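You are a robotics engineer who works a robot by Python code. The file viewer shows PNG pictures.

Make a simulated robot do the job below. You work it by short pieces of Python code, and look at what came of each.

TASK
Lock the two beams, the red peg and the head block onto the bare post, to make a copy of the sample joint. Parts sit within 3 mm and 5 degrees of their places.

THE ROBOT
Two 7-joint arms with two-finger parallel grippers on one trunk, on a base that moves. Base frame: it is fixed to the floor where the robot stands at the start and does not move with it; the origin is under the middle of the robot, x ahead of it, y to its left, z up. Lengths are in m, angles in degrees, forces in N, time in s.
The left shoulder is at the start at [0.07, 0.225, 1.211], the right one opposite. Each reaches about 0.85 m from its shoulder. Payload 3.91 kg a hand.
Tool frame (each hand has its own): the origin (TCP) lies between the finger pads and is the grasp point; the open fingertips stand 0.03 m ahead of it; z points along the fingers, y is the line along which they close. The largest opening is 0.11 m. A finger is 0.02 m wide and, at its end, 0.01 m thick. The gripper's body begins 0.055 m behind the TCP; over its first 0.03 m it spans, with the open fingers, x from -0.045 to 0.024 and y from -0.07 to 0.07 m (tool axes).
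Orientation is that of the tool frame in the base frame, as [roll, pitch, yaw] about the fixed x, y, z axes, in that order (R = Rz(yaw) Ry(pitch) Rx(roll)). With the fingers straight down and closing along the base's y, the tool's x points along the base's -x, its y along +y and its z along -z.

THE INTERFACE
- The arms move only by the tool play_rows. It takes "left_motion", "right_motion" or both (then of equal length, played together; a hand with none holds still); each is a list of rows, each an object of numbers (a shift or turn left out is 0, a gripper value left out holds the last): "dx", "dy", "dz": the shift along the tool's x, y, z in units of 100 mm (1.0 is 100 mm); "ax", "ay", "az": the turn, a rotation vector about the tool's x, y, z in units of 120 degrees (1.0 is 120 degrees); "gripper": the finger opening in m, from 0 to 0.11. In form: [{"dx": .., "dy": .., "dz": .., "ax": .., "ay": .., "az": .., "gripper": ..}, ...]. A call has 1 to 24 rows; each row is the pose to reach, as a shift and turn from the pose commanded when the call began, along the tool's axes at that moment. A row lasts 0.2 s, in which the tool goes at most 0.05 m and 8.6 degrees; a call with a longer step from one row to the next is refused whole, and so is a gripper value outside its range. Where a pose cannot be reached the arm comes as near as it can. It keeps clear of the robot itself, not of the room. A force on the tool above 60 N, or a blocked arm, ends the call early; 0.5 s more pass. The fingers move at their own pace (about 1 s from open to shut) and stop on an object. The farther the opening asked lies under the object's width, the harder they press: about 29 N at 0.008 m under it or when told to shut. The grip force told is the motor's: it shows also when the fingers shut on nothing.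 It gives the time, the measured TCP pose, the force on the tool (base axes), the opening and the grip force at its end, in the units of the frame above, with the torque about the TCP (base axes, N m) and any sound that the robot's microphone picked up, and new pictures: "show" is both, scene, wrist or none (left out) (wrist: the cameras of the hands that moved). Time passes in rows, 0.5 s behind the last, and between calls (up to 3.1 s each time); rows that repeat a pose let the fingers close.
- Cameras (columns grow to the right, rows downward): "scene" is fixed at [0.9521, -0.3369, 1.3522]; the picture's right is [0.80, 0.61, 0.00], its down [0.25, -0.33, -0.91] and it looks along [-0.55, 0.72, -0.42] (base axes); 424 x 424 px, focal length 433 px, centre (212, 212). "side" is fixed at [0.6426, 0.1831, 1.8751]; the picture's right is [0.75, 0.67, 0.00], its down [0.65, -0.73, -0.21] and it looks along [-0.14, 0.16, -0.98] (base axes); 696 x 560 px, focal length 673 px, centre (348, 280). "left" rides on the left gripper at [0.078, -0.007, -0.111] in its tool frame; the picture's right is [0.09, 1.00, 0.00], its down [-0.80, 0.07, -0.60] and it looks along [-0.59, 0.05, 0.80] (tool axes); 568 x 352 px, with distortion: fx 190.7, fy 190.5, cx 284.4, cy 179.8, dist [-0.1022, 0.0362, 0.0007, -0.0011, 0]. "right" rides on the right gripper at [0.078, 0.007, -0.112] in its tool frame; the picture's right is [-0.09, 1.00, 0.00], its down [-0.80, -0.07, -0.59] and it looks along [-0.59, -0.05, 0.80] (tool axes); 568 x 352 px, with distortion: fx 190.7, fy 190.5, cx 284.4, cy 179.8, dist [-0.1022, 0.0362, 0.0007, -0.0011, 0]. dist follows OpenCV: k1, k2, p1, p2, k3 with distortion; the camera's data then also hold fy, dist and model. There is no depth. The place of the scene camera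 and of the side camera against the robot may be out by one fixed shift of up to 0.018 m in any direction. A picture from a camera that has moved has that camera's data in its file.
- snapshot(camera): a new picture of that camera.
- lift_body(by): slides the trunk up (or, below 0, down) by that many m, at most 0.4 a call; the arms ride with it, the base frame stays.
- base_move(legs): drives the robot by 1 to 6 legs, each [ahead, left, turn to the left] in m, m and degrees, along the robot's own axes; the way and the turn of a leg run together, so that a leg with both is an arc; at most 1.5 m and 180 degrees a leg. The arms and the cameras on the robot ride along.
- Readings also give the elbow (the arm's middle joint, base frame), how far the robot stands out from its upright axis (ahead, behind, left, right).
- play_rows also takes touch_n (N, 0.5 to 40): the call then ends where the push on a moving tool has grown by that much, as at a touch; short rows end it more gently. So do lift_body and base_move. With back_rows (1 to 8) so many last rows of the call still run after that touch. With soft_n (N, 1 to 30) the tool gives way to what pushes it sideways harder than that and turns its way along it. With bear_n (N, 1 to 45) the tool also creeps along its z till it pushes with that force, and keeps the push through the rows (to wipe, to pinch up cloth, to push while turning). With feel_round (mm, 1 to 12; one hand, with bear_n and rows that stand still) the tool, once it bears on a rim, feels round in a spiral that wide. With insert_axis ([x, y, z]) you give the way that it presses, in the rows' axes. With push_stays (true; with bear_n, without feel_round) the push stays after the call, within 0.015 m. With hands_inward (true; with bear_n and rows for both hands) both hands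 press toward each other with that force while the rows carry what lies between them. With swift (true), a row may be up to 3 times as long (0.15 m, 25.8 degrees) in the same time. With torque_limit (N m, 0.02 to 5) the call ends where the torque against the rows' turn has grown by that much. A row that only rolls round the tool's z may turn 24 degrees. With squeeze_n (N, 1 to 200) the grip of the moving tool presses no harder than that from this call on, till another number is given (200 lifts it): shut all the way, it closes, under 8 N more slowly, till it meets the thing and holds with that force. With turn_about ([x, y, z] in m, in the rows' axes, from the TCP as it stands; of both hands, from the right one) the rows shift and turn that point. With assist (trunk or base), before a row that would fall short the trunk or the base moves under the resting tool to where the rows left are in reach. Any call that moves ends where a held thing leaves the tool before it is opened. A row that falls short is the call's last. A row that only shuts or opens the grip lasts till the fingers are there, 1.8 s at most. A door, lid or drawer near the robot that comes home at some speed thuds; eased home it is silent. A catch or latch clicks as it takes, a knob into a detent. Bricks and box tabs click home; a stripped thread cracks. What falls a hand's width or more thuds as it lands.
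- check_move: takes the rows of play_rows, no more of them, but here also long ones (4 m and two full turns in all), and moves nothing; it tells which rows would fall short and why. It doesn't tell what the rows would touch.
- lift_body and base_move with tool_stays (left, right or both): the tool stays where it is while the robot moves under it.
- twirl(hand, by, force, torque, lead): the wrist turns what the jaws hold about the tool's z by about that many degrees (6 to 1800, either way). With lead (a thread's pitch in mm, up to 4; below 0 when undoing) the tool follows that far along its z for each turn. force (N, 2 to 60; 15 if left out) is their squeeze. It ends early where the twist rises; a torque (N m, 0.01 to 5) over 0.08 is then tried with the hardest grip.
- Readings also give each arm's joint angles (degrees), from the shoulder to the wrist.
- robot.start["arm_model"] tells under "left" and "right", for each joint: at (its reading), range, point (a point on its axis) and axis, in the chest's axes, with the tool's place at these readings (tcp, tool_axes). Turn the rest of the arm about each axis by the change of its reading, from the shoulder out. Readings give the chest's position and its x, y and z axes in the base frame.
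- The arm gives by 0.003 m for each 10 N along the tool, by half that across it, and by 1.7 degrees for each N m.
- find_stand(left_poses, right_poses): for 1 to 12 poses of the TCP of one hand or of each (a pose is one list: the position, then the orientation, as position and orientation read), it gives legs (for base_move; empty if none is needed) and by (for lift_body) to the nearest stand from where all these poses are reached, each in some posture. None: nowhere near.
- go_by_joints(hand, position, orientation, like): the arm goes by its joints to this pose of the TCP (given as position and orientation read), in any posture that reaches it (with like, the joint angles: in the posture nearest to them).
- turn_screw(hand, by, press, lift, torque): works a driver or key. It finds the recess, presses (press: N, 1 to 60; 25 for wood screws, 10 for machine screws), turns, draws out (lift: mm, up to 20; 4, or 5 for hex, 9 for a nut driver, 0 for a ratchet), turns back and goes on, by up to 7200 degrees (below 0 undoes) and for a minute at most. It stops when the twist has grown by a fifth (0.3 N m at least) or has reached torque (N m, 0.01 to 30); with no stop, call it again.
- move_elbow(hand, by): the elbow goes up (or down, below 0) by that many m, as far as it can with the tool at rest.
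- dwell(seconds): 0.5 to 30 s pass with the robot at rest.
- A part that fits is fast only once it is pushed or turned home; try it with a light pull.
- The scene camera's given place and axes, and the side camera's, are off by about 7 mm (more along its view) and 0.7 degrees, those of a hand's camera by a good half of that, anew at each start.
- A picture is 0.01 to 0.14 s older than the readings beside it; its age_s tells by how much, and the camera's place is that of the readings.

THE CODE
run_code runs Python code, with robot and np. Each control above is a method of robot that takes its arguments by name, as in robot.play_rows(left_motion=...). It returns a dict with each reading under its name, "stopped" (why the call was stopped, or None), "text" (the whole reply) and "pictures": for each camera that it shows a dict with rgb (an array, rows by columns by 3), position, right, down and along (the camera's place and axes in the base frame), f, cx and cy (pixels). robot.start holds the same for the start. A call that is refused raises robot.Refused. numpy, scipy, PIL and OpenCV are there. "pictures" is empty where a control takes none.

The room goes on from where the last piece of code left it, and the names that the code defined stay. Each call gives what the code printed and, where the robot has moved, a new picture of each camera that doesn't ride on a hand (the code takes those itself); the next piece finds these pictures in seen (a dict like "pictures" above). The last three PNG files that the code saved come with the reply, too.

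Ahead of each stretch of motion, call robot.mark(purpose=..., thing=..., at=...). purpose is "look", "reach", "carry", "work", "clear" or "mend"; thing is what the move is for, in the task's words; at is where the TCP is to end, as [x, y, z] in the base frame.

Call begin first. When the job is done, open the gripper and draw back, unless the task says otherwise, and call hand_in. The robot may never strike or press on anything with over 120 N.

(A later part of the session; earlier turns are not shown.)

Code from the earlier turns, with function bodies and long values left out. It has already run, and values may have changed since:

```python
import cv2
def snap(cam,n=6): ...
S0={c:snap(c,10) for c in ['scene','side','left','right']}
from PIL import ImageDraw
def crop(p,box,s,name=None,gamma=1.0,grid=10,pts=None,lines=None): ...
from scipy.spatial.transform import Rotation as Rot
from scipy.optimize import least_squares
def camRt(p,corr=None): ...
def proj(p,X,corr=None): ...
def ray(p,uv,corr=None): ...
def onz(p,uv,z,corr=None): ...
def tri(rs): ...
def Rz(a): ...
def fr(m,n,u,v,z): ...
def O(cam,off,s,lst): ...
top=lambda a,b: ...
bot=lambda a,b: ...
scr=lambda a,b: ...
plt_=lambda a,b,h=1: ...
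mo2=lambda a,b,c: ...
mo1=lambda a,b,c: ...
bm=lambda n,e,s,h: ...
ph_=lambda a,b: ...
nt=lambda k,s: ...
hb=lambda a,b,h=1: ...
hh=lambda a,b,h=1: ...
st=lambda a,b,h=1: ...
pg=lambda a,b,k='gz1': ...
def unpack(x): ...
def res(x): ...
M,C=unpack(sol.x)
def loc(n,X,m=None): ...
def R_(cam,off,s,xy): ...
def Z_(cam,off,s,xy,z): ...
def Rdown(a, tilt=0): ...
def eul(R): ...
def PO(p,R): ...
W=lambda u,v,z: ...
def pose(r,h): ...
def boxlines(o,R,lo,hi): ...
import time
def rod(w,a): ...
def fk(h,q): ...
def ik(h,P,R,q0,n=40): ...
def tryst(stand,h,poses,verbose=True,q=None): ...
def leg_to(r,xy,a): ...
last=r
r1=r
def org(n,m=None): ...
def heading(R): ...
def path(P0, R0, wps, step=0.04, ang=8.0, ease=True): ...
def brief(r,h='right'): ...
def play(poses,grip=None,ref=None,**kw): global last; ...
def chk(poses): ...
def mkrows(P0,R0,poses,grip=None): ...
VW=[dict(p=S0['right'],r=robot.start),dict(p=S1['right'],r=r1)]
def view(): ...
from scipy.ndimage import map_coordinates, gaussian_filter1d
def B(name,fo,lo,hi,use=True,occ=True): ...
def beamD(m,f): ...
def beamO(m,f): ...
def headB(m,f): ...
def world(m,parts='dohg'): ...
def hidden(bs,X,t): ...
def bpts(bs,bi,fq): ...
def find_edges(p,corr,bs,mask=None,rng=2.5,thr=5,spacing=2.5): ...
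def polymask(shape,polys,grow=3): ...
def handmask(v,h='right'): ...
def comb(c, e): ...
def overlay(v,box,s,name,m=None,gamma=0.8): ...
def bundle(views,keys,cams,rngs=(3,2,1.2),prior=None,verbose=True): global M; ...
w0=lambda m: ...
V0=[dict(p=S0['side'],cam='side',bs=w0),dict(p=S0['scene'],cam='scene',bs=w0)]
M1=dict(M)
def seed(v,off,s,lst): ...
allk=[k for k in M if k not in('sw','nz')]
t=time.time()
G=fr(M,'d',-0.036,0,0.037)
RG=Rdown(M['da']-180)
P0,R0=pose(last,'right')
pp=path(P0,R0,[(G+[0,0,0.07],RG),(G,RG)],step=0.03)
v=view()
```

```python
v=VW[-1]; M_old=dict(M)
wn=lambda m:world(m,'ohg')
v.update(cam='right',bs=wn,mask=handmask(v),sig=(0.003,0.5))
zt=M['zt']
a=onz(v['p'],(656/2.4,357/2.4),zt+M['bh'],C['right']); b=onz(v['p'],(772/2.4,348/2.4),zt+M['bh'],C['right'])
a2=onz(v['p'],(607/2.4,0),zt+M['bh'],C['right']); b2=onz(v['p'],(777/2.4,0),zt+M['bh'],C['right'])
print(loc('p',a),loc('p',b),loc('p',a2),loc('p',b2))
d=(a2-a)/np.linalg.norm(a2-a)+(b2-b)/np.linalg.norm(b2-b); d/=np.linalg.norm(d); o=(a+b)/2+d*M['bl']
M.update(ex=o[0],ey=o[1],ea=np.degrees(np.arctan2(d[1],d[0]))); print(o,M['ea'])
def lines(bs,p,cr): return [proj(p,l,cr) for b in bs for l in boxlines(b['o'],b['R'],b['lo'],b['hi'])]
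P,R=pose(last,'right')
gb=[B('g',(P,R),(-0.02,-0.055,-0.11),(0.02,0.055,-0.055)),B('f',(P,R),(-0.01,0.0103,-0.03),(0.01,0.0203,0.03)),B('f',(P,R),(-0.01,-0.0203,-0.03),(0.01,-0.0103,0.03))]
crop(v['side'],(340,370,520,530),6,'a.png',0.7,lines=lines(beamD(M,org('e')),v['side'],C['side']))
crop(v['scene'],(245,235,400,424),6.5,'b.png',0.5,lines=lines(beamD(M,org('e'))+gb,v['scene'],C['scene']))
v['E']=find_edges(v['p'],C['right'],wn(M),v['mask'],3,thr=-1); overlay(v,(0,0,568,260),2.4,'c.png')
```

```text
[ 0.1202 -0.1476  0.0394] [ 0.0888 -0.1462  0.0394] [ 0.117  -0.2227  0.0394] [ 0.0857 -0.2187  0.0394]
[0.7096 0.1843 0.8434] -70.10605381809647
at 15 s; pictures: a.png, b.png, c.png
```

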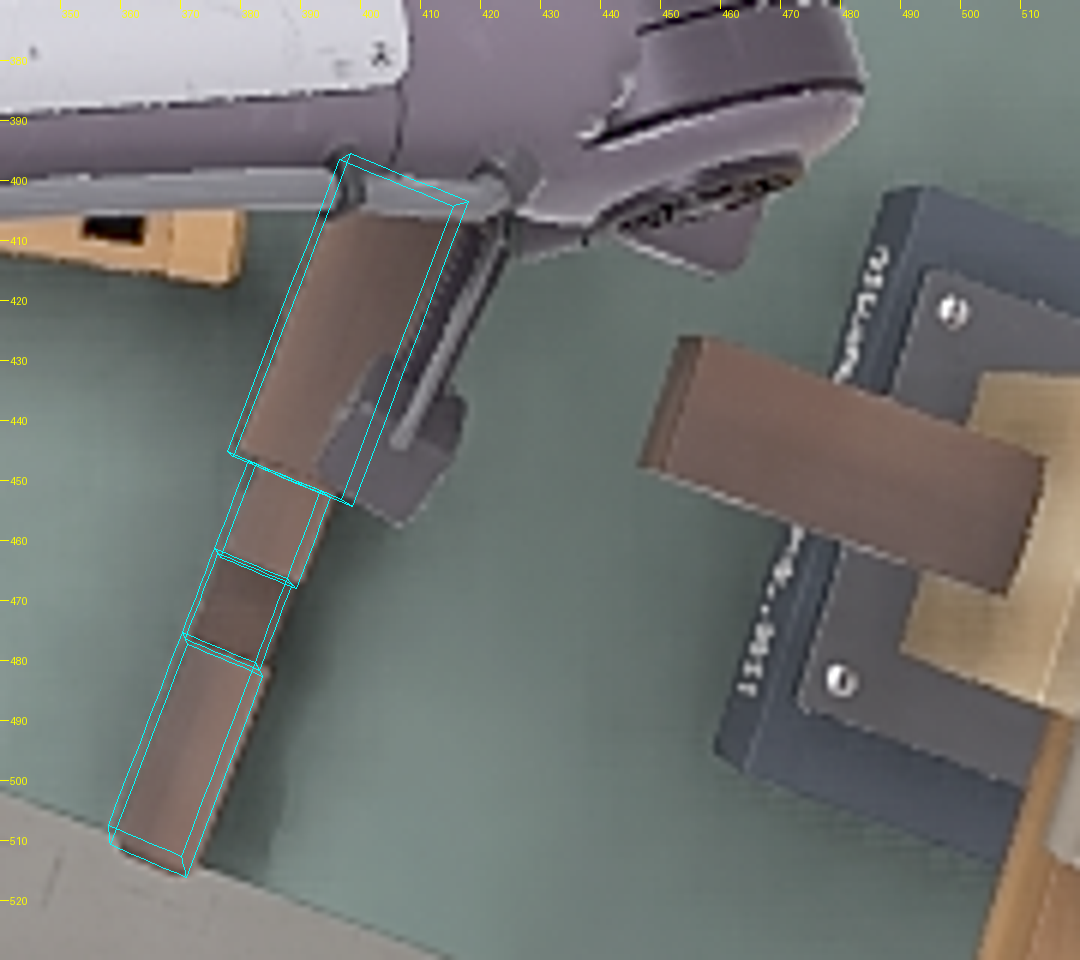

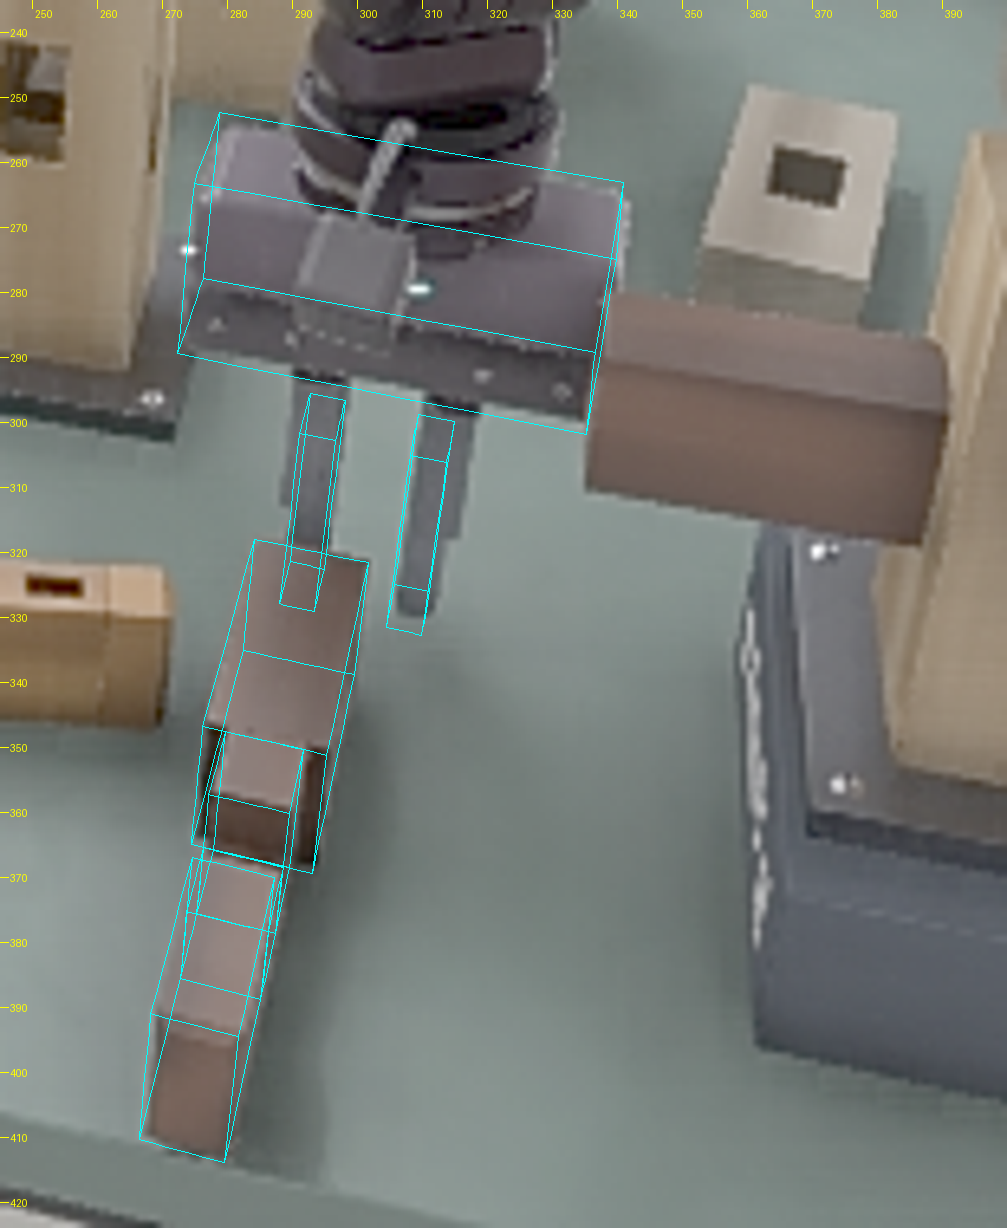

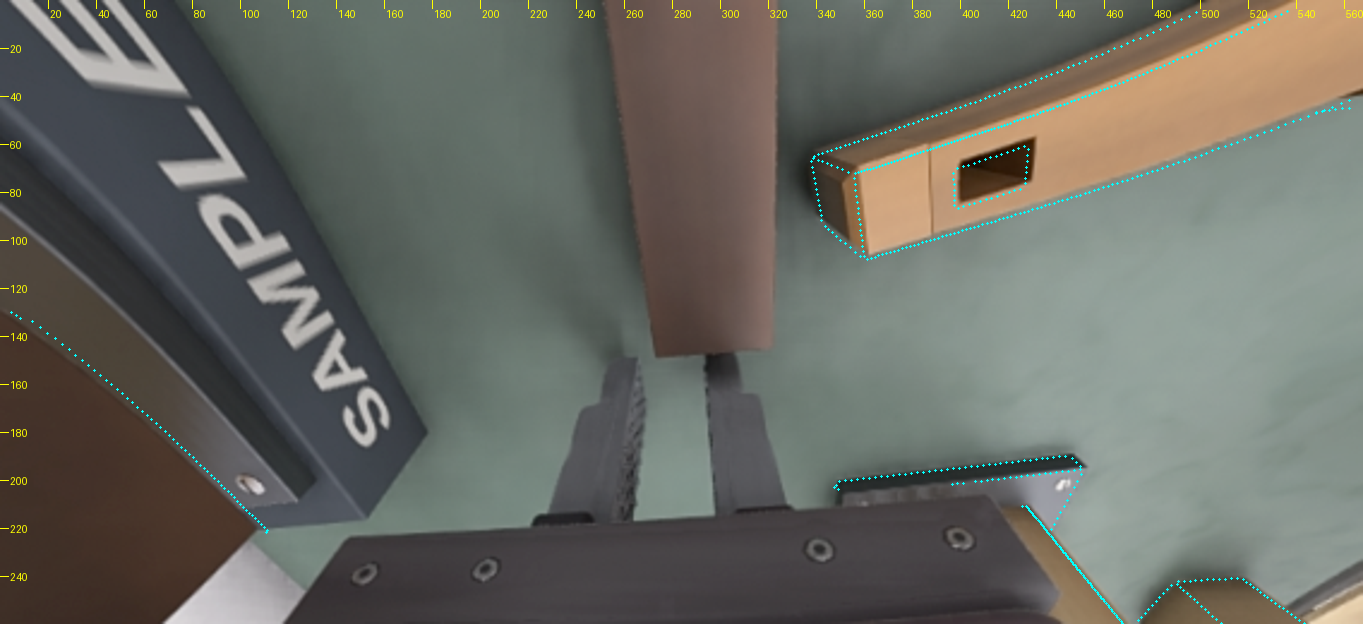

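```python
Wo=lambda u,v,z: fr(M1,'p',u,v,z)
Pa,Ra=pose(r1,'right')
pp0=path(Pa,Ra,[(Wo(-0.06,0.0,0.28),Rdown(-75)),(Wo(0.05,-0.07,0.24),Rdown(-165)),(fr(M1,'d',-0.04,0,0.17),Rdown(M1['da']-180))])
seq=[(r1,pp0[11],VW[2]['r']),(VW[2]['r'],pp0[-1],VW[3]['r']),(VW[3]['r'],(G,RG),VW[4]['r'])]
Pc,Rc=Pa,Ra
for ra,(Pt,Rt),rb in seq:
    Pm,Rm=pose(ra,'right'); Pc=Pc+Rc@Rm.T@(Pt-Pm); Rc=Rc@Rm.T@Rt; Pn,Rn=pose(rb,'right')
    print('meas-target',(Pn-Pt)*1000,Rot.from_matrix(Rn@Rt.T).as_rotvec(degrees=True),' meas-chained',(Pn-Pc)*1000,Rot.from_matrix(Rn@Rc.T).as_rotvec(degrees=True))
def fkw(r):
    p,R,_,_=fk('right',np.array(r['right_joint angles'])); A=np.array(r['chest axes']).T
    return np.array(r['chest position'])+A@p,A@R
for v_ in VW:
    p,R=fkw(v_['r']); Pn,Rn=pose(v_['r'],'right'); Rc_,tc=camRt(v_['p'])
    print('fk-meas',(p-Pn)*1000,Rot.from_matrix(R@Rn.T).as_rotvec(degrees=True),'cam in tool',Rn.T@(tc-Pn),Rot.from_matrix(Rn.T@Rc_).as_euler('xyz',degrees=True))
we=lambda m:world(m,'ohg')+beamD(m,org('e',m))
v=VW[4]; v.update(bs=we,sig=(0.0006,0.12))
ve=lambda m:beamD(m,org('e',m))
Ve=[dict(p=v['side'],cam='side',bs=ve,mask=polymask((560,696),[[(0,0),(696,0),(696,409),(0,409)],[(392,445),(404,405),(430,405),(420,450),(405,460)]])),dict(p=v['scene'],cam='scene',bs=ve)]
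bundle(V0+VW+Ve,allk+['ex','ey','ea'],['side','scene','right'],rngs=(2.2,1.5,1))
print('orange tip',loc('p',fr(M,'o',0.111,-0.007,0)),loc('p',fr(M,'o',0.108,-0.0105,0)),'grasp',loc('p',fr(M,'e',-0.027,0,0)))
print(robot.snapshot(camera='right').keys())
```

```text
meas-target [-1.0356 -3.3322  1.2015] [ 0.2206 -0.0367  0.0228]  meas-chained [-1.0356 -3.3322  1.2015] [ 0.2206 -0.0367  0.0228]
meas-target [-0.6978  2.1374 -1.3007] [-0.1517 -0.1643  0.1488]  meas-chained [-1.647  -0.6748 -0.0991] [ 0.069  -0.2007  0.172 ]
meas-target [ 0.4893 -5.7023  2.0999] [-0.0447  0.4099 -0.3302]  meas-chained [-0.6827 -6.2094  2.006 ] [ 0.0243  0.2091 -0.1585]
fk-meas [-3.348  -1.8618  0.8935] [ 0.2424 -0.1428  0.0312] cam in tool [ 0.0767  0.0071 -0.1112] [-36.4248   0.0351  95.0543]
fk-meas [-4.254  -2.292   1.5237] [ 0.0599 -0.0434  0.0315] cam in tool [ 0.0774  0.0068 -0.1124] [-36.2887  -0.0298  95.0544]
fk-meas [-2.7223 -2.462   0.2707] [ 0.0913 -0.0688 -0.0124] cam in tool [ 0.0776  0.0087 -0.111 ] [-36.5367   0.0104  95.0385]
fk-meas [-3.804  -2.5341  1.2634] [ 0.1322 -0.0844 -0.1858] cam in tool [ 0.0779  0.0066 -0.1102] [-36.5216   0.1265  95.1103]
fk-meas [-3.1433 -1.0396  1.4017] [ 0.2573 -0.0593  0.0334] cam in tool [ 0.0791  0.0062 -0.1116] [-36.5948   0.0063  94.984 ]
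zt 0.8051(0.0028) | px 0.5300(0.0004) | py 0.3556(0.0004) | pa 22.2547(0.1705) | pw 0.0349(0.0001) | ph 0.1491(0.0003) | plh 0.0092(0.0002) | plw 0.0547(0.0001) | mw 0.0106(0.0002) | mh 0.0205(0.0003) | z1 0.0806(0.0008) | z2 0.1054(0.0004) | ox 0.5695(0.0006) | oy 0.1581(0.0005) | oa 33.4864(0.1705) | dx 0.6981(0.0005) | dy 0.2563(0.0006) | da -69.6490(0.1770) | bl 0.0801(0.0002) | bw 0.0158(0.0000) | bh 0.0394(0.0001) | hu 0.0777(0.0002) | hl 0.0082(0.0001) | hw 0.0045(0.0001) | n0 0.0236(0.0002) | n1 0.0459(0.0002) | tw 0.0099(0.0000) | hx 0.7134(0.0009) | hy 0.5686(0.0007) | ha 13.3366(0.2164) | Hw 0.0269(0.0001) | Hl 0.0615(0.0001) | Hh 0.0292(0.0001) | Hmw 0.0124(0.0002) | Hml 0.0187(0.0003) | sx 0.3311(0.0005) | sy 0.3658(0.0008) | sa 22.4244(0.3166) | Sw 0.0175(0.0001) | Sl 0.0237(0.0001) | Sh 0.0574(0.0002) | gl 0.0116(0.0001) | gw 0.0066(0.0001) | gz1 0.0805(0.0003) | tnw 0.0120(0.0001) | tnl 0.0180(0.0002) | tnh 0.1771(0.0005) | dL 0.0966(0.0003) | oL 0.1075(0.0003) | gz0 0.0580(0.0003) | qu 0.2849(0.0006) | qv -0.1798(0.0004) | qz 0.0507(0.0003) | qd 0.0790(0.0002) | qo 0.1039(0.0003) | ex 0.7094(0.0006) | ey 0.1855(0.0007) | ea -69.9466(0.1790)
side [-0.0093  0.0052 -0.0019] [-0.1837 -0.1074 -0.1141]
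scene [-0.0014  0.0064  0.0037] [ 0.3115 -0.1645 -1.0362]
right [ 0.0033  0.0006 -0.0001] [ 0.0234 -0.2851  0.286 ]
side 1356 mad 0.12
scene 1050 mad 0.19
right 363 mad 0.12 [-0.0008  0.0003  0.0004] [0.06 0.06 0.05]
right 426 mad 0.18 [-0.0001 -0.      0.    ] [-0.05 -0.02 -0.05]
right 975 mad 0.19 [ 0.0002 -0.0001 -0.    ] [ 0.08 -0.1  -0.04]
right 935 mad 0.11 [ 0.0002 -0.0002 -0.0007] [0.05 0.05 0.09]
right 933 mad 0.12 [-0.0001  0.0003  0.0007] [-0.1   0.03  0.02]
side 100 mad 0.18
scene 171 mad 0.20
orange tip [ 0.072 -0.183  0.   ] [ 0.0698 -0.187   0.    ] grasp [ 0.1027 -0.1984  0.    ]
dict_keys(['stopped', 'text', 'taken', 'pictures'])
at 15 s; pictures: none, as the robot has not moved
```

```python
CMD=(Pc,Rc); pa=M['pa']; LOG=[]
def play(poses,grip=None,ref=None,**kw):
    # ref: the pose that the rows start from in my own planning (default: the chained command)
    global last,CMD
    P0,R0=ref or CMD
    last=robot.play_rows(right_motion=mkrows(P0,R0,poses,grip),**kw); brief(last)
    Pt,Rt=poses[-1]; CMD=(CMD[0]+CMD[1]@R0.T@(Pt-P0),CMD[1]@R0.T@Rt); Pn,Rn=pose(last,'right'); LOG.append((CMD,last))
    print(' meas-cmd uvz mm',Rz(pa).T@(Pn-CMD[0])*1000,'deg',Rz(pa).T@Rot.from_matrix(Rn@CMD[1].T).as_rotvec(degrees=True))
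    std=('time','left_','right_','trunk','robot x','stands','chest','right joints')
    for l in last['text'].split('\n'):
        if not l.startswith(std): print(' >>',l)
    return last
G=fr(M,'e',-0.027,0,0.039); RG=Rdown(M['ea']-180)
pp=path(*CMD,[(W(0.107,-0.124,0.075),RG),(W(0.103,-0.165,0.088),RG),(G+[0,0,0.04],RG)],step=0.025)
t=robot.check_move(right_motion=mkrows(*CMD,pp+[(G,RG)]))['text']; print(t)
if 'short' not in t:
    robot.mark(purpose='mend',thing='dark beam',at=G.tolist())
    play(pp,0.048); v=view(); print('in beam frame',loc('e',pose(last,'right')[0]))
    v.update(cam='right',bs=we,mask=handmask(v),sig=(0.0006,0.12))
    v['E']=find_edges(v['p'],C['right'],we(M),v['mask'],3,thr=-1); overlay(v,(0,0,568,260),2.4,'c.png')
```

```text
every row is in reach
t 17.5 stop None | P [0.701 0.211 0.885] uvz [ 0.1035 -0.1986  0.0799] ori [179.9, 0.4, -69.9] hd 110.10 
 F(uvz) [ 0.164  -0.3913 -0.1   ] T(uvz) [-0.0353 -0.0071 -0.01  ] w 0.0474 0.0 
 q [83.7, 25.7, -113.6, 60.0, -63.8, 7.9, 34.6] elbow [-0.1431 -0.2978  0.4697] chest [0.084, 0.2471, 1.3109] {}
 meas-cmd uvz mm [ 0.8329 -0.2417  0.9338] deg [0.4035 0.0847 0.0469]
in beam frame [-0.0268  0.0008  0.0799]
at 18 s; pictures: scene, side, c.png
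```

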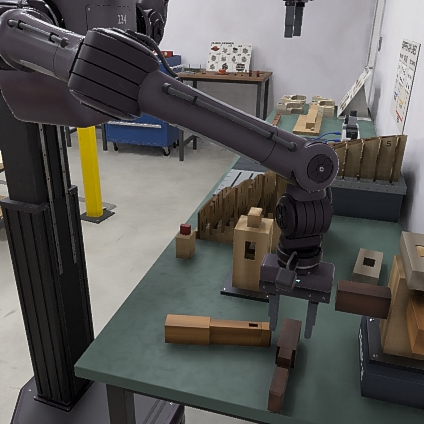

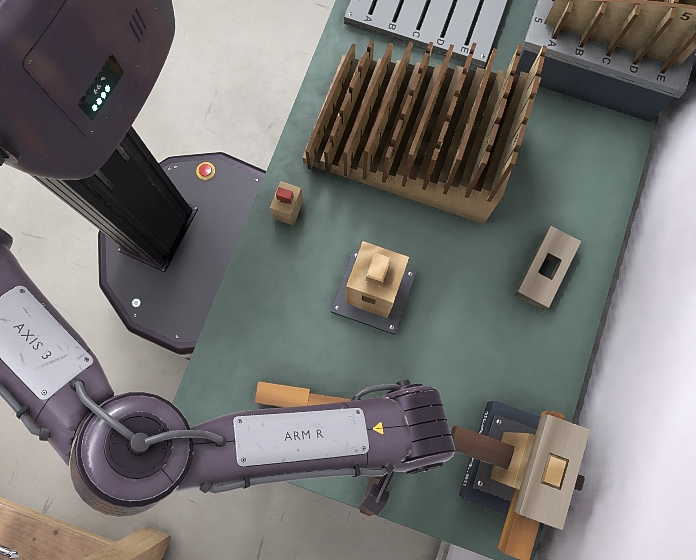

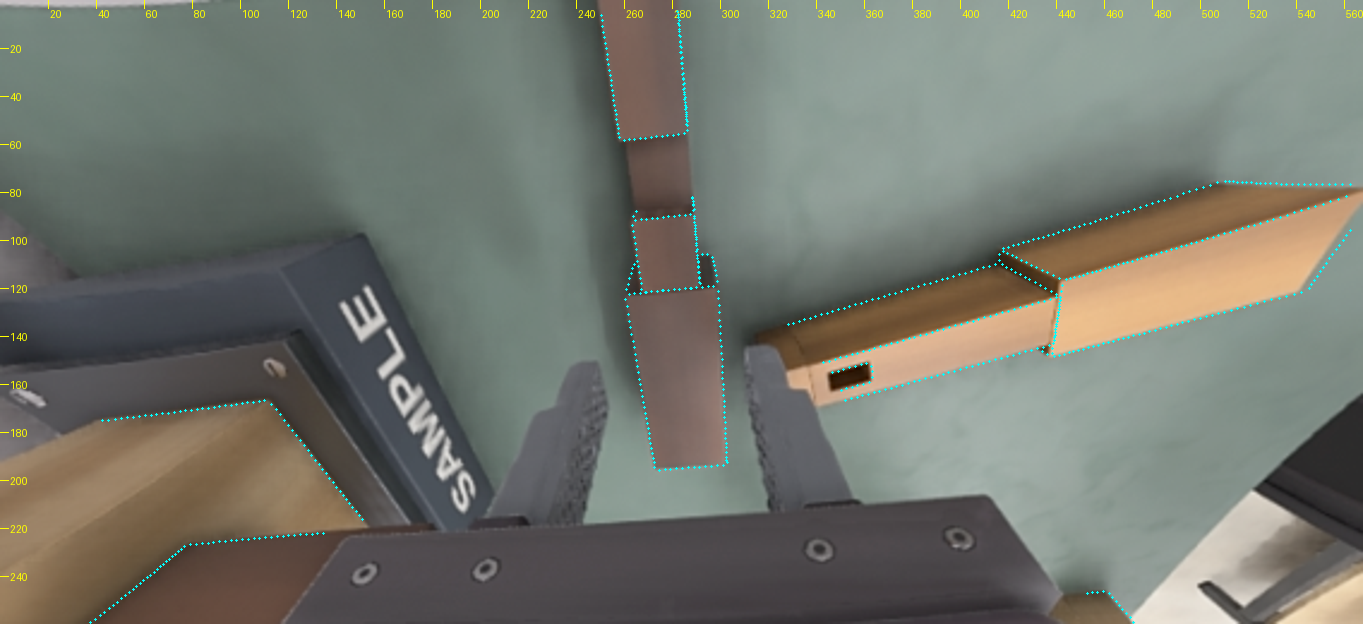

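```python
G=fr(M,'e',-0.026,0.0003,0.040)
robot.mark(purpose='mend',thing='dark beam',at=G.tolist())
pp=path(*CMD,[(G,RG)],step=0.012)
play(pp,0.044); v=view(); Pb=loc('e',pose(last,'right')[0]); print('in beam frame',Pb)
v.update(cam='right',bs=we,mask=handmask(v),sig=(0.0006,0.12))
if not last['stopped'] and abs(Pb[1])<0.003 and np.linalg.norm(last['right_ft_force'])<4:
    play([CMD],0.0); v=view(); vg=v
    crop(v['p'],(0,0,568,260),2.4,'a.png',0.8,grid=20,lines=lines(beamD(M,org('e')),v['p'],C['right']))
```

```text
t 19.0 stop None | P [0.6977 0.2091 0.8451] uvz [ 0.0997 -0.1991  0.04  ] ori [179.8, 0.3, -69.9] hd 110.10 
 F(uvz) [-0.2987 -0.2019  0.6   ] T(uvz) [ 0.0278 -0.0114 -0.02  ] w 0.0444 0.0 
 q [78.9, 23.0, -114.5, 54.0, -60.2, 8.0, 32.7] elbow [-0.1415 -0.2844  0.444 ] chest [0.084, 0.2473, 1.3109] {}
 meas-cmd uvz mm [-3.2022  0.2604  0.0338] deg [0.3074 0.1885 0.0471]
in beam frame [-0.0261 -0.0029  0.04  ]
t 20.0 stop None | P [0.6987 0.2095 0.845 ] uvz [ 0.1008 -0.1991  0.0399] ori [179.8, 0.1, -69.8] hd 110.20 
 F(uvz) [ 0.1851 -0.0757  0.4   ] T(uvz) [ 0.0538 -0.0004 -0.02  ] w 0.0312 28.8 
 q [78.9, 22.7, -114.6, 53.6, -60.4, 8.1, 32.6] elbow [-0.1407 -0.2816  0.441 ] chest [0.084, 0.2472, 1.3109] {}
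 meas-cmd uvz mm [-2.1252  0.2519 -0.0662] deg [0.1074 0.1961 0.1467]
at 20 s; pictures: scene, side, a.png
```

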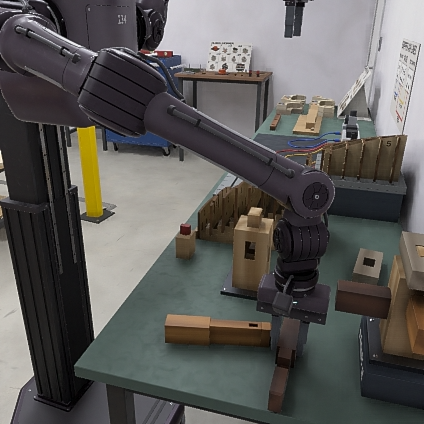

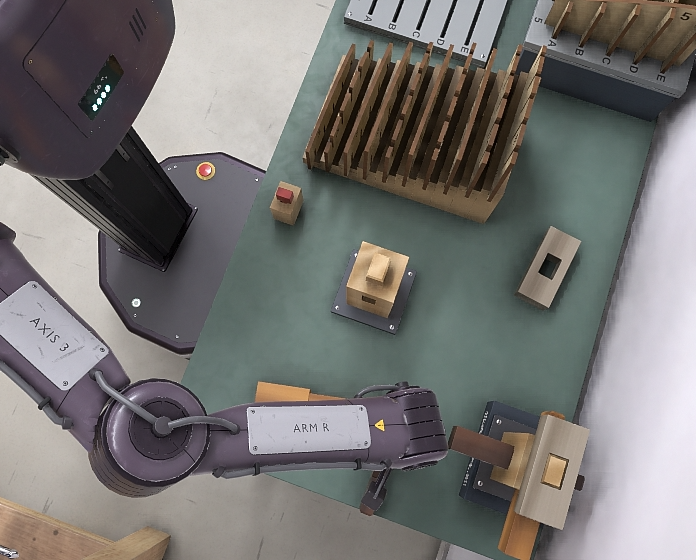

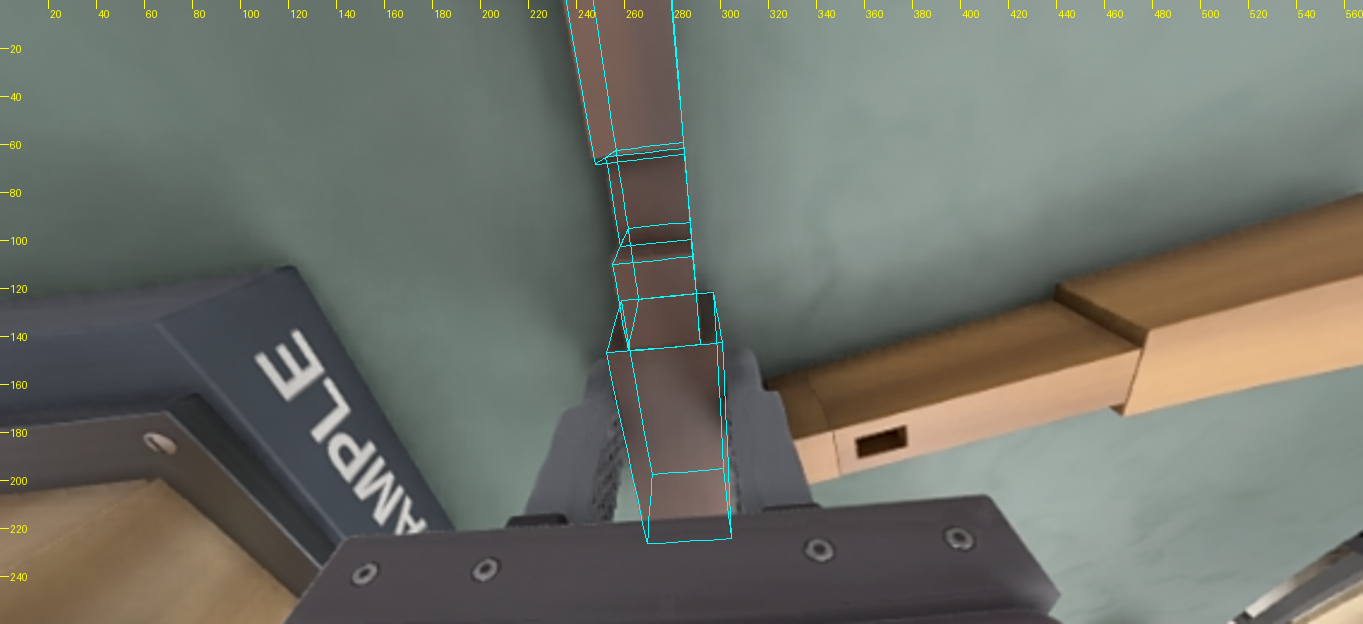

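```python
RD=Rdown(pa-180); Ppre=W(-0.174,0,0.1006)
pp=path(*CMD,[(W(0.100,-0.199,0.085),Rdown(110.2)),(W(0.06,-0.199,0.115),Rdown(117)),(W(-0.07,-0.18,0.118),Rdown(153)),(W(-0.17,-0.085,0.106),Rdown(188)),(Ppre,RD)],step=0.035,ang=7)
for P,R in pp: print(loc('p',P),round(heading(R)),'tip',loc('p',P+R[:,0]*0.127))
t=robot.check_move(right_motion=mkrows(*CMD,pp+[(W(-0.061,0,0.1),RD)]))['text']; print(t)
if 'short' not in t:
    robot.mark(purpose='carry',thing='dark beam',at=Ppre.tolist())
    play(pp); v=view()
    crop(v['p'],(0,0,568,260),2.4,'a.png',0.8,grid=20)
```

```text
[ 0.1026 -0.1993  0.0569] 110 tip [ 0.0978 -0.3262  0.0569]
[ 0.0981 -0.199   0.0901] 110 tip [ 0.094  -0.3259  0.0901]
[ 0.0723 -0.1994  0.1113] 115 tip [ 0.0777 -0.3263  0.1113]
[ 0.0412 -0.1977  0.1159] 121 tip [ 0.0608 -0.3232  0.1159]
[ 0.0146 -0.1961  0.1168] 128 tip [ 0.0489 -0.3184  0.1168]
[-0.0094 -0.1941  0.1174] 135 tip [ 0.0391 -0.3115  0.1174]
[-0.032  -0.1908  0.1178] 141 tip [ 0.0299 -0.3017  0.1178]
[-0.0541 -0.1856  0.118 ] 148 tip [ 0.0204 -0.2884  0.118 ]
[-0.0765 -0.1771  0.1179] 155 tip [ 0.0096 -0.2705  0.1179]
[-0.0988 -0.1641  0.1167] 162 tip [-0.0023 -0.2466  0.1167]
[-0.1204 -0.1472  0.1144] 168 tip [-0.0148 -0.2178  0.1144]
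[-0.1403 -0.1274  0.1116] 175 tip [-0.0272 -0.1852  0.1116]
[-0.1577 -0.1056  0.1085] -178 tip [-0.0386 -0.1497  0.1085]
[-0.1711 -0.0824  0.1057] -171 tip [-0.0477 -0.1122  0.1057]
[-0.1765 -0.0505  0.1034] -165 tip [-0.0505 -0.0665  0.1034]
[-0.1756 -0.0168  0.1015] -160 tip [-0.0487 -0.0219  0.1015]
[-0.174  -0.      0.1006] -158 tip [-0.047  -0.      0.1006]
every row is in reach
t 24.0 stop None | P [0.369  0.2861 0.9078] uvz [-0.1753 -0.0034  0.1027] ori [-179.7, 0.1, 22.2] hd -157.80 
 F(uvz) [-0.3787 -0.9255 -0.8   ] T(uvz) [0.0484 0.0126 0.01  ] w 0.0312 28.8 
 q [87.6, 18.0, -117.9, 120.0, -65.3, -16.1, 4.3] elbow [-0.1262 -0.2611  0.4869] chest [0.0827, 0.2475, 1.3089] {}
 meas-cmd uvz mm [-1.3051 -3.373   2.1338] deg [ 0.3     0.0999 -0.055 ]
at 24 s; pictures: scene, side, a.png
```

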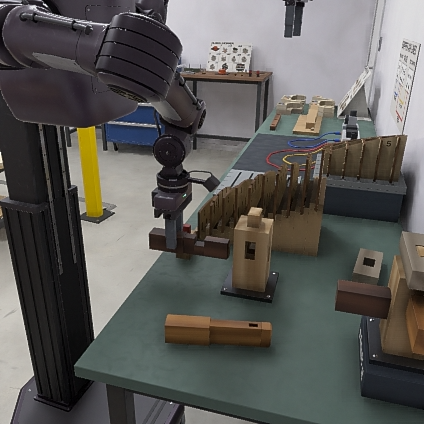

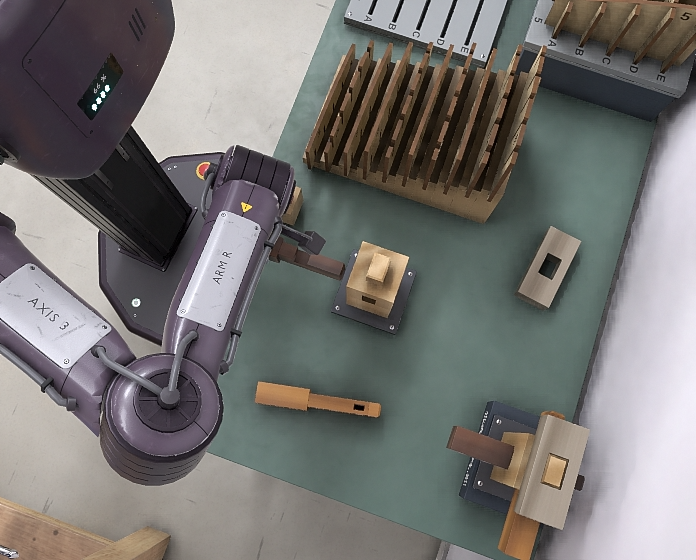

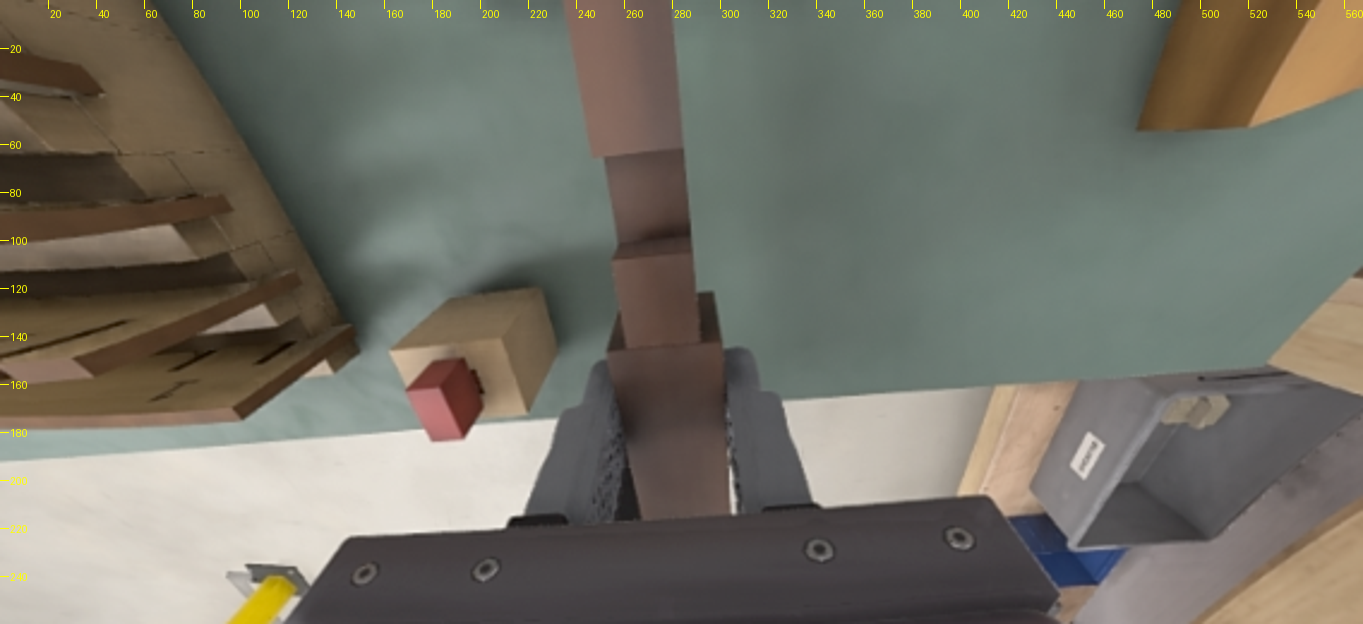

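```python
def held(m):
    return fr(m,'p',m['ku'],m['kv'],m['kz']),Rz(m['pa']+m['kya'])@Rot.from_euler('xy',[m['kra'],m['kpa']],degrees=True).as_matrix()
hk=['ku','kv','kz','kya','kpa','kra']
M.update(ku=-0.1493,kv=-0.0034,kz=0.0627,kya=0,kpa=0,kra=0)
v=VW[-1]; wb=lambda m:world(m,'ohg')+beamD(m,held(m))
v.update(cam='right',bs=wb,mask=handmask(v),sig=(0.0006,0.12))
for q in VW[5:7]: q['bs']=we
Vh=[dict(p=v['side'],cam='side',bs=wb,mask=polymask((560,696),[[(0,0),(290,150),(300,190),(283,222),(328,232),(318,256),(275,243),(230,400),(0,560)]],1)),
    dict(p=v['scene'],cam='scene',bs=wb,mask=polymask((424,424),[[(150,170),(195,170),(195,218),(178,222),(178,252),(165,252),(162,222),(150,218)]],1))]
bundle(V0+VW[:7]+[v]+Vh+Ve,allk+['ex','ey','ea']+hk,['side','scene','right'],rngs=(2,1.3,1))
o,R=held(M); print('shoulder centre',loc('p',o+R@[0,0,M['bh']/2]),'tip centre',loc('p',o+R@[0.1,0,M['bh']/2]))
overlay(Vh[0],(260,215,420,335),7,'a.png'); overlay(Vh[1],(140,195,290,305),8,'b.png',gamma=0.6); overlay(v,(0,0,568,260),2.4,'c.png')
```

```text
zt 0.8050(0.0027) | px 0.5299(0.0003) | py 0.3558(0.0003) | pa 22.1020(0.1117) | pw 0.0349(0.0001) | ph 0.1494(0.0003) | plh 0.0093(0.0001) | plw 0.0547(0.0001) | mw 0.0106(0.0001) | mh 0.0205(0.0002) | z1 0.0807(0.0007) | z2 0.1056(0.0003) | ox 0.5691(0.0004) | oy 0.1581(0.0003) | oa 33.3016(0.1113) | dx 0.6980(0.0004) | dy 0.2560(0.0004) | da -69.7910(0.1232) | bl 0.0800(0.0001) | bw 0.0158(0.0000) | bh 0.0396(0.0001) | hu 0.0776(0.0002) | hl 0.0082(0.0001) | hw 0.0045(0.0001) | n0 0.0235(0.0001) | n1 0.0460(0.0001) | tw 0.0099(0.0000) | hx 0.7140(0.0007) | hy 0.5686(0.0006) | ha 13.1833(0.1512) | Hw 0.0269(0.0001) | Hl 0.0616(0.0001) | Hh 0.0292(0.0001) | Hmw 0.0124(0.0002) | Hml 0.0187(0.0002) | sx 0.3310(0.0004) | sy 0.3666(0.0005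) | sa 22.1815(0.2258) | Sw 0.0176(0.0001) | Sl 0.0237(0.0001) | Sh 0.0575(0.0002) | gl 0.0117(0.0001) | gw 0.0067(0.0001) | gz1 0.0806(0.0002) | tnw 0.0120(0.0001) | tnl 0.0180(0.0001) | tnh 0.1773(0.0004) | dL 0.0967(0.0002) | oL 0.1074(0.0002) | gz0 0.0581(0.0002) | qu 0.2851(0.0004) | qv -0.1800(0.0003) | qz 0.0508(0.0002) | qd 0.0791(0.0002) | qo 0.1040(0.0003) | ex 0.7091(0.0004) | ey 0.1851(0.0005) | ea -70.0139(0.1133) | ku -0.1503(0.0003) | kv -0.0036(0.0002) | kz 0.0627(0.0003) | kya 0.0187(0.0878) | kpa -0.1505(0.2028) | kra 0.5266(0.1298)
side [-0.01    0.0052 -0.0027] [-0.1693 -0.0611  0.0324]
scene [-0.0035  0.0058  0.0033] [ 0.297  -0.0281 -0.9741]
right [ 0.0037  0.0003 -0.0006] [ 0.0067 -0.314   0.4384]
side 1359 mad 0.11
scene 1049 mad 0.20
right 363 mad 0.11 [-0.0007 -0.     -0.0001] [ 0.08  0.01 -0.  ]
right 425 mad 0.18 [-0.0001  0.0001  0.    ] [-0.06 -0.04 -0.09]
right 973 mad 0.19 [-0.0003  0.     -0.0002] [ 0.1  -0.15 -0.06]
right 936 mad 0.12 [ 0.0001  0.     -0.0006] [ 0.07 -0.01  0.06]
right 936 mad 0.19 [-0.0002  0.0004  0.0008] [-0.07 -0.04 -0.  ]
right 735 mad 0.10 [-0.0002  0.0004 -0.0006] [ 0.    0.12 -0.01]
right 682 mad 0.11 [ 0.0005 -0.0003  0.0005] [-0.04  0.06  0.05]
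right 461 mad 0.10 [ 0.0003 -0.0006  0.0001] [-0.01  0.02  0.1 ]
side 1178 mad 0.13
scene 955 mad 0.19
side 98 mad 0.11
scene 173 mad 0.20
shoulder centre [-0.1503 -0.0038  0.0825] tip centre [-0.0503 -0.0037  0.0828]
at 24 s; pictures: a.png, b.png, c.png
```

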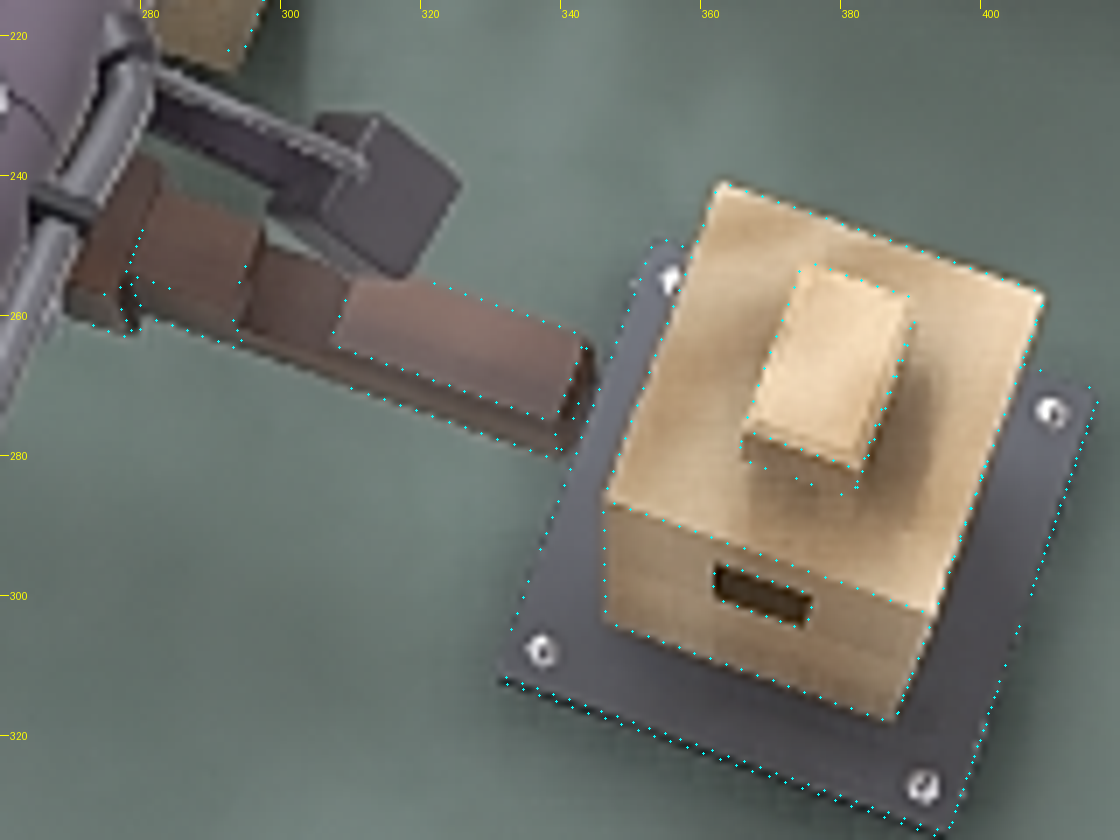

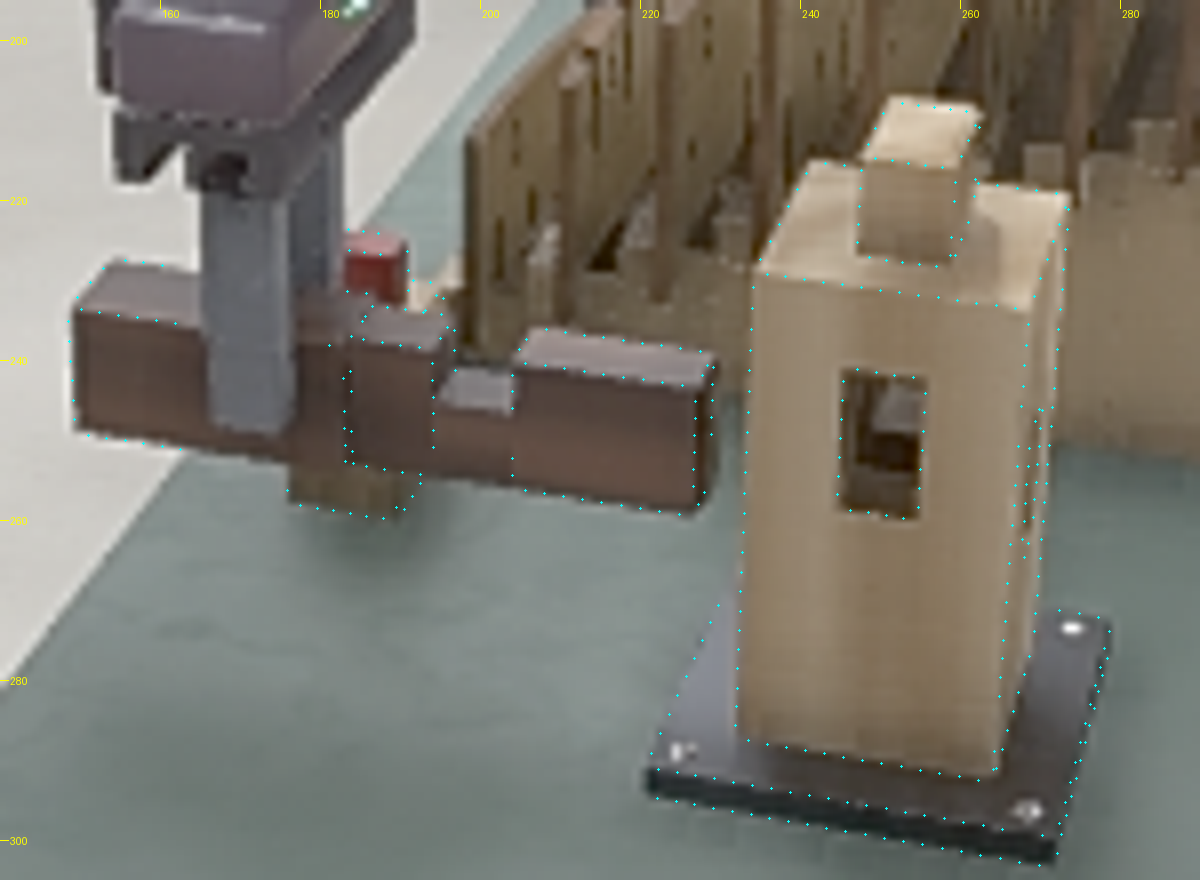

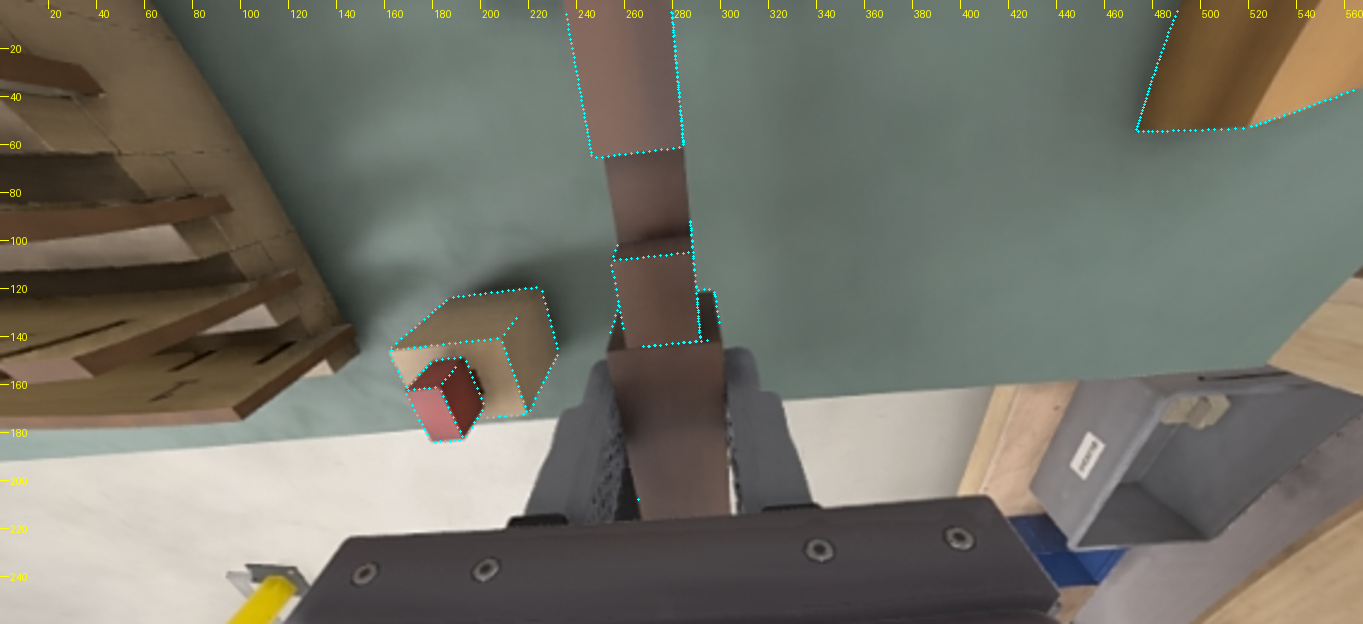

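```python
pa=M['pa']; RP=Rz(pa)
def inhand(v):
    Rc,t=camRt(v['p'],C['right']+v.get('e',0)); o,R=held(M); return Rc.T@(o-t),Rc.T@R
IH=inhand(VW[-1])
def setheld(v):
    Rc,t=camRt(v['p'],C['right']); o=t+Rc@IH[0]; R=RP.T@Rc@IH[1]
    M['ku'],M['kv'],M['kz']=loc('p',o); M['kra'],M['kpa'],M['kya']=Rot.from_matrix(R).as_euler('xyz',degrees=True)
def armmask(v,cam):
    p=v[cam]; P,R=pose(v['r'],'right'); w=v['r']['right_grip_width']/2; polys=[]
    def bx(lo,hi): return P+np.array([[x,y,z] for x in (lo[0],hi[0]) for y in (lo[1],hi[1]) for z in (lo[2],hi[2])])@R.T
    sets=[bx((-0.022,-0.057,-0.11),(0.022,0.057,-0.05)),bx((-0.046,-0.02,-0.1),(0,0.02,-0.055)),bx((-0.011,w,-0.055),(0.011,w+0.016,0.03)),bx((-0.011,-w-0.016,-0.055),(0.011,-w,0.03)),bx((0.065,-0.01,-0.145),(0.108,0.025,-0.103)),bx((0,-0.002,-0.17),(0.09,0.016,-0.118)),bx((-0.036,-0.036,-0.16),(0.036,0.036,-0.11))]
    _,_,pts,_=fk('right',np.array(v['r']['right_joint angles'])); pts=np.array(v['r']['chest position'])+pts@np.array(v['r']['chest axes'])
    sp=Rot.random(60,random_state=1).apply([1,0,0])
    sets+=[np.vstack([pts[5]+0.047*sp,pts[4]+0.045*sp]),np.vstack([pts[4]+0.04*sp,pts[3]+0.06*sp])]
    for X in sets: polys.append(cv2.convexHull(proj(p,X,C[cam]).astype(np.float32))[:,0])
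    return polymask(p['rgb'].shape[:2],polys,1)
def track(bs,L,verbose=False):
    v=view(); setheld(v); o,R=held(M); print('kin: shoulder',loc('p',o+R@[0,0,M['bh']/2]),'tip',loc('p',o+R@[L,0,M['bh']/2]))
    v.update(cam='right',bs=bs,mask=handmask(v),sig=(0.0006,0.12))
    Vh=[dict(p=v[c],cam=c,bs=bs,mask=armmask(v,c)) for c in ('side','scene')]
    bundle([v]+Vh,hk,[],rngs=(1.8,1),verbose=verbose)
    o,R=held(M); print('fit: shoulder',loc('p',o+R@[0,0,M['bh']/2]),'tip',loc('p',o+R@[L,0,M['bh']/2]),'ypr',np.round([M[k] for k in hk[3:]],2))
    return v,Vh
def rel(d,rot=None): return (CMD[0]+RP@np.array(d), CMD[1] if rot is None else Rot.from_rotvec(RP@np.array(rot),degrees=True).as_matrix()@CMD[1])
robot.mark(purpose='carry',thing='dark beam',at=W(-0.061,0,0.1005).tolist())
play([rel((0.004,0.0018,-0.0013),(-0.3,0,0)),rel((0.008,0.0027,-0.0018),(-0.4,0,0)),rel((0.012,0.0027,-0.0018),(-0.4,0,0))])
v,Vh=track(wb,0.1)
```

```text
t 25.0 stop None | P [0.3773 0.2962 0.9037] uvz [-0.1638  0.0022  0.0987] ori [179.8, 0.0, 22.2] hd -157.80 
 F(uvz) [ 0.3908  0.1651 -0.5   ] T(uvz) [-0.0295  0.0336  0.01  ] w 0.0312 29.1 
 q [87.6, 16.9, -117.5, 117.5, -65.6, -14.9, 3.2] elbow [-0.1222 -0.2607  0.4845] chest [0.0816, 0.2485, 1.3104] {}
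 meas-cmd uvz mm [-1.8059  0.1584 -0.1662] deg [ 0.2    -0.0006 -0.0547]
kin: shoulder [-0.1368 -0.0004  0.0821] tip [-0.0368 -0.0002  0.0824]
fit: shoulder [-0.1383  0.0002  0.0809] tip [-0.0383  0.0001  0.0815] ypr [-0.04 -0.33  0.15]
at 25 s; pictures: scene, side
```

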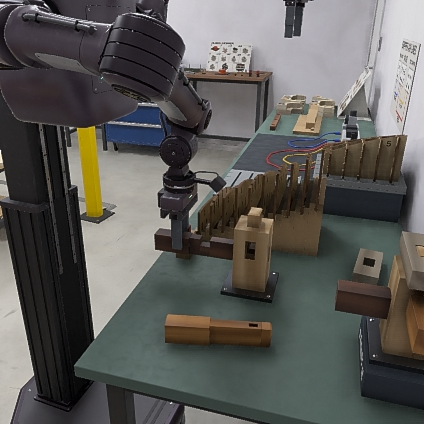

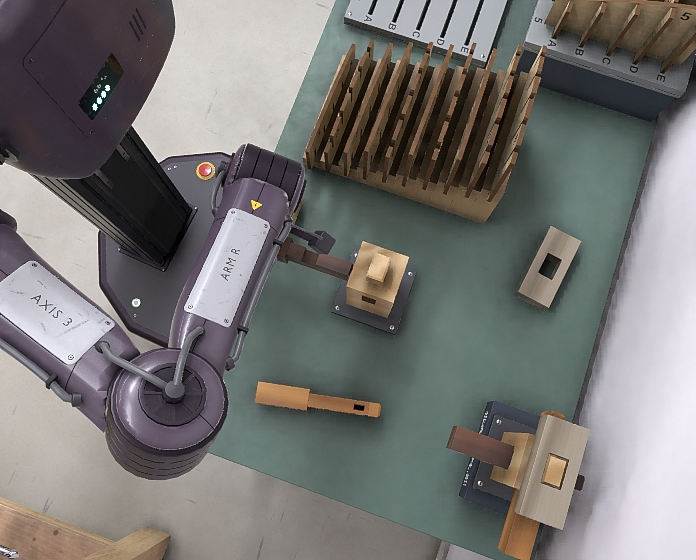

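```python
robot.mark(purpose='work',thing='dark beam',at=W(-0.061,0,0.1005).tolist())
us=[0.002,0.005,0.009,0.014,0.024,0.036,0.048,0.06,0.072,0.084,0.094,0.099,0.102,0.1045]
C0=CMD
play([rel((u,0,-0.0007)) for u in us],touch_n=12)
v,Vh=track(wb,0.1)
overlay(Vh[0],(290,215,450,335),7,'a.png'); overlay(Vh[1],(160,195,310,305),8,'b.png',gamma=0.6); crop(v['p'],(130,0,430,230),4,'c.png',0.8,grid=20)
```

```text
t 29.9 stop None | P [0.4738 0.3346 0.9053] uvz [-0.06    0.0015  0.1003] ori [179.8, 0.2, 22.1] hd -157.90 
 F(uvz) [-1.592  -2.5914 -0.9   ] T(uvz) [-0.0348  0.1005 -0.03  ] w 0.0312 28.9 
 q [89.4, 15.1, -116.6, 98.8, -63.7, -4.5, -11.9] elbow [-0.1207 -0.2467  0.4942] chest [0.0829, 0.2478, 1.3108] {}
 meas-cmd uvz mm [-2.4489 -0.5722  2.1338] deg [ 0.1997  0.1992 -0.1551]
kin: shoulder [-0.0341 -0.0002  0.0805] tip [0.0659 0.0001 0.0804]
fit: shoulder [-0.0326  0.0004  0.0799] tip [0.0674 0.0005 0.0797] ypr [0.04 0.14 0.6 ]
at 30 s; pictures: scene, side, a.png, b.png, c.png
```

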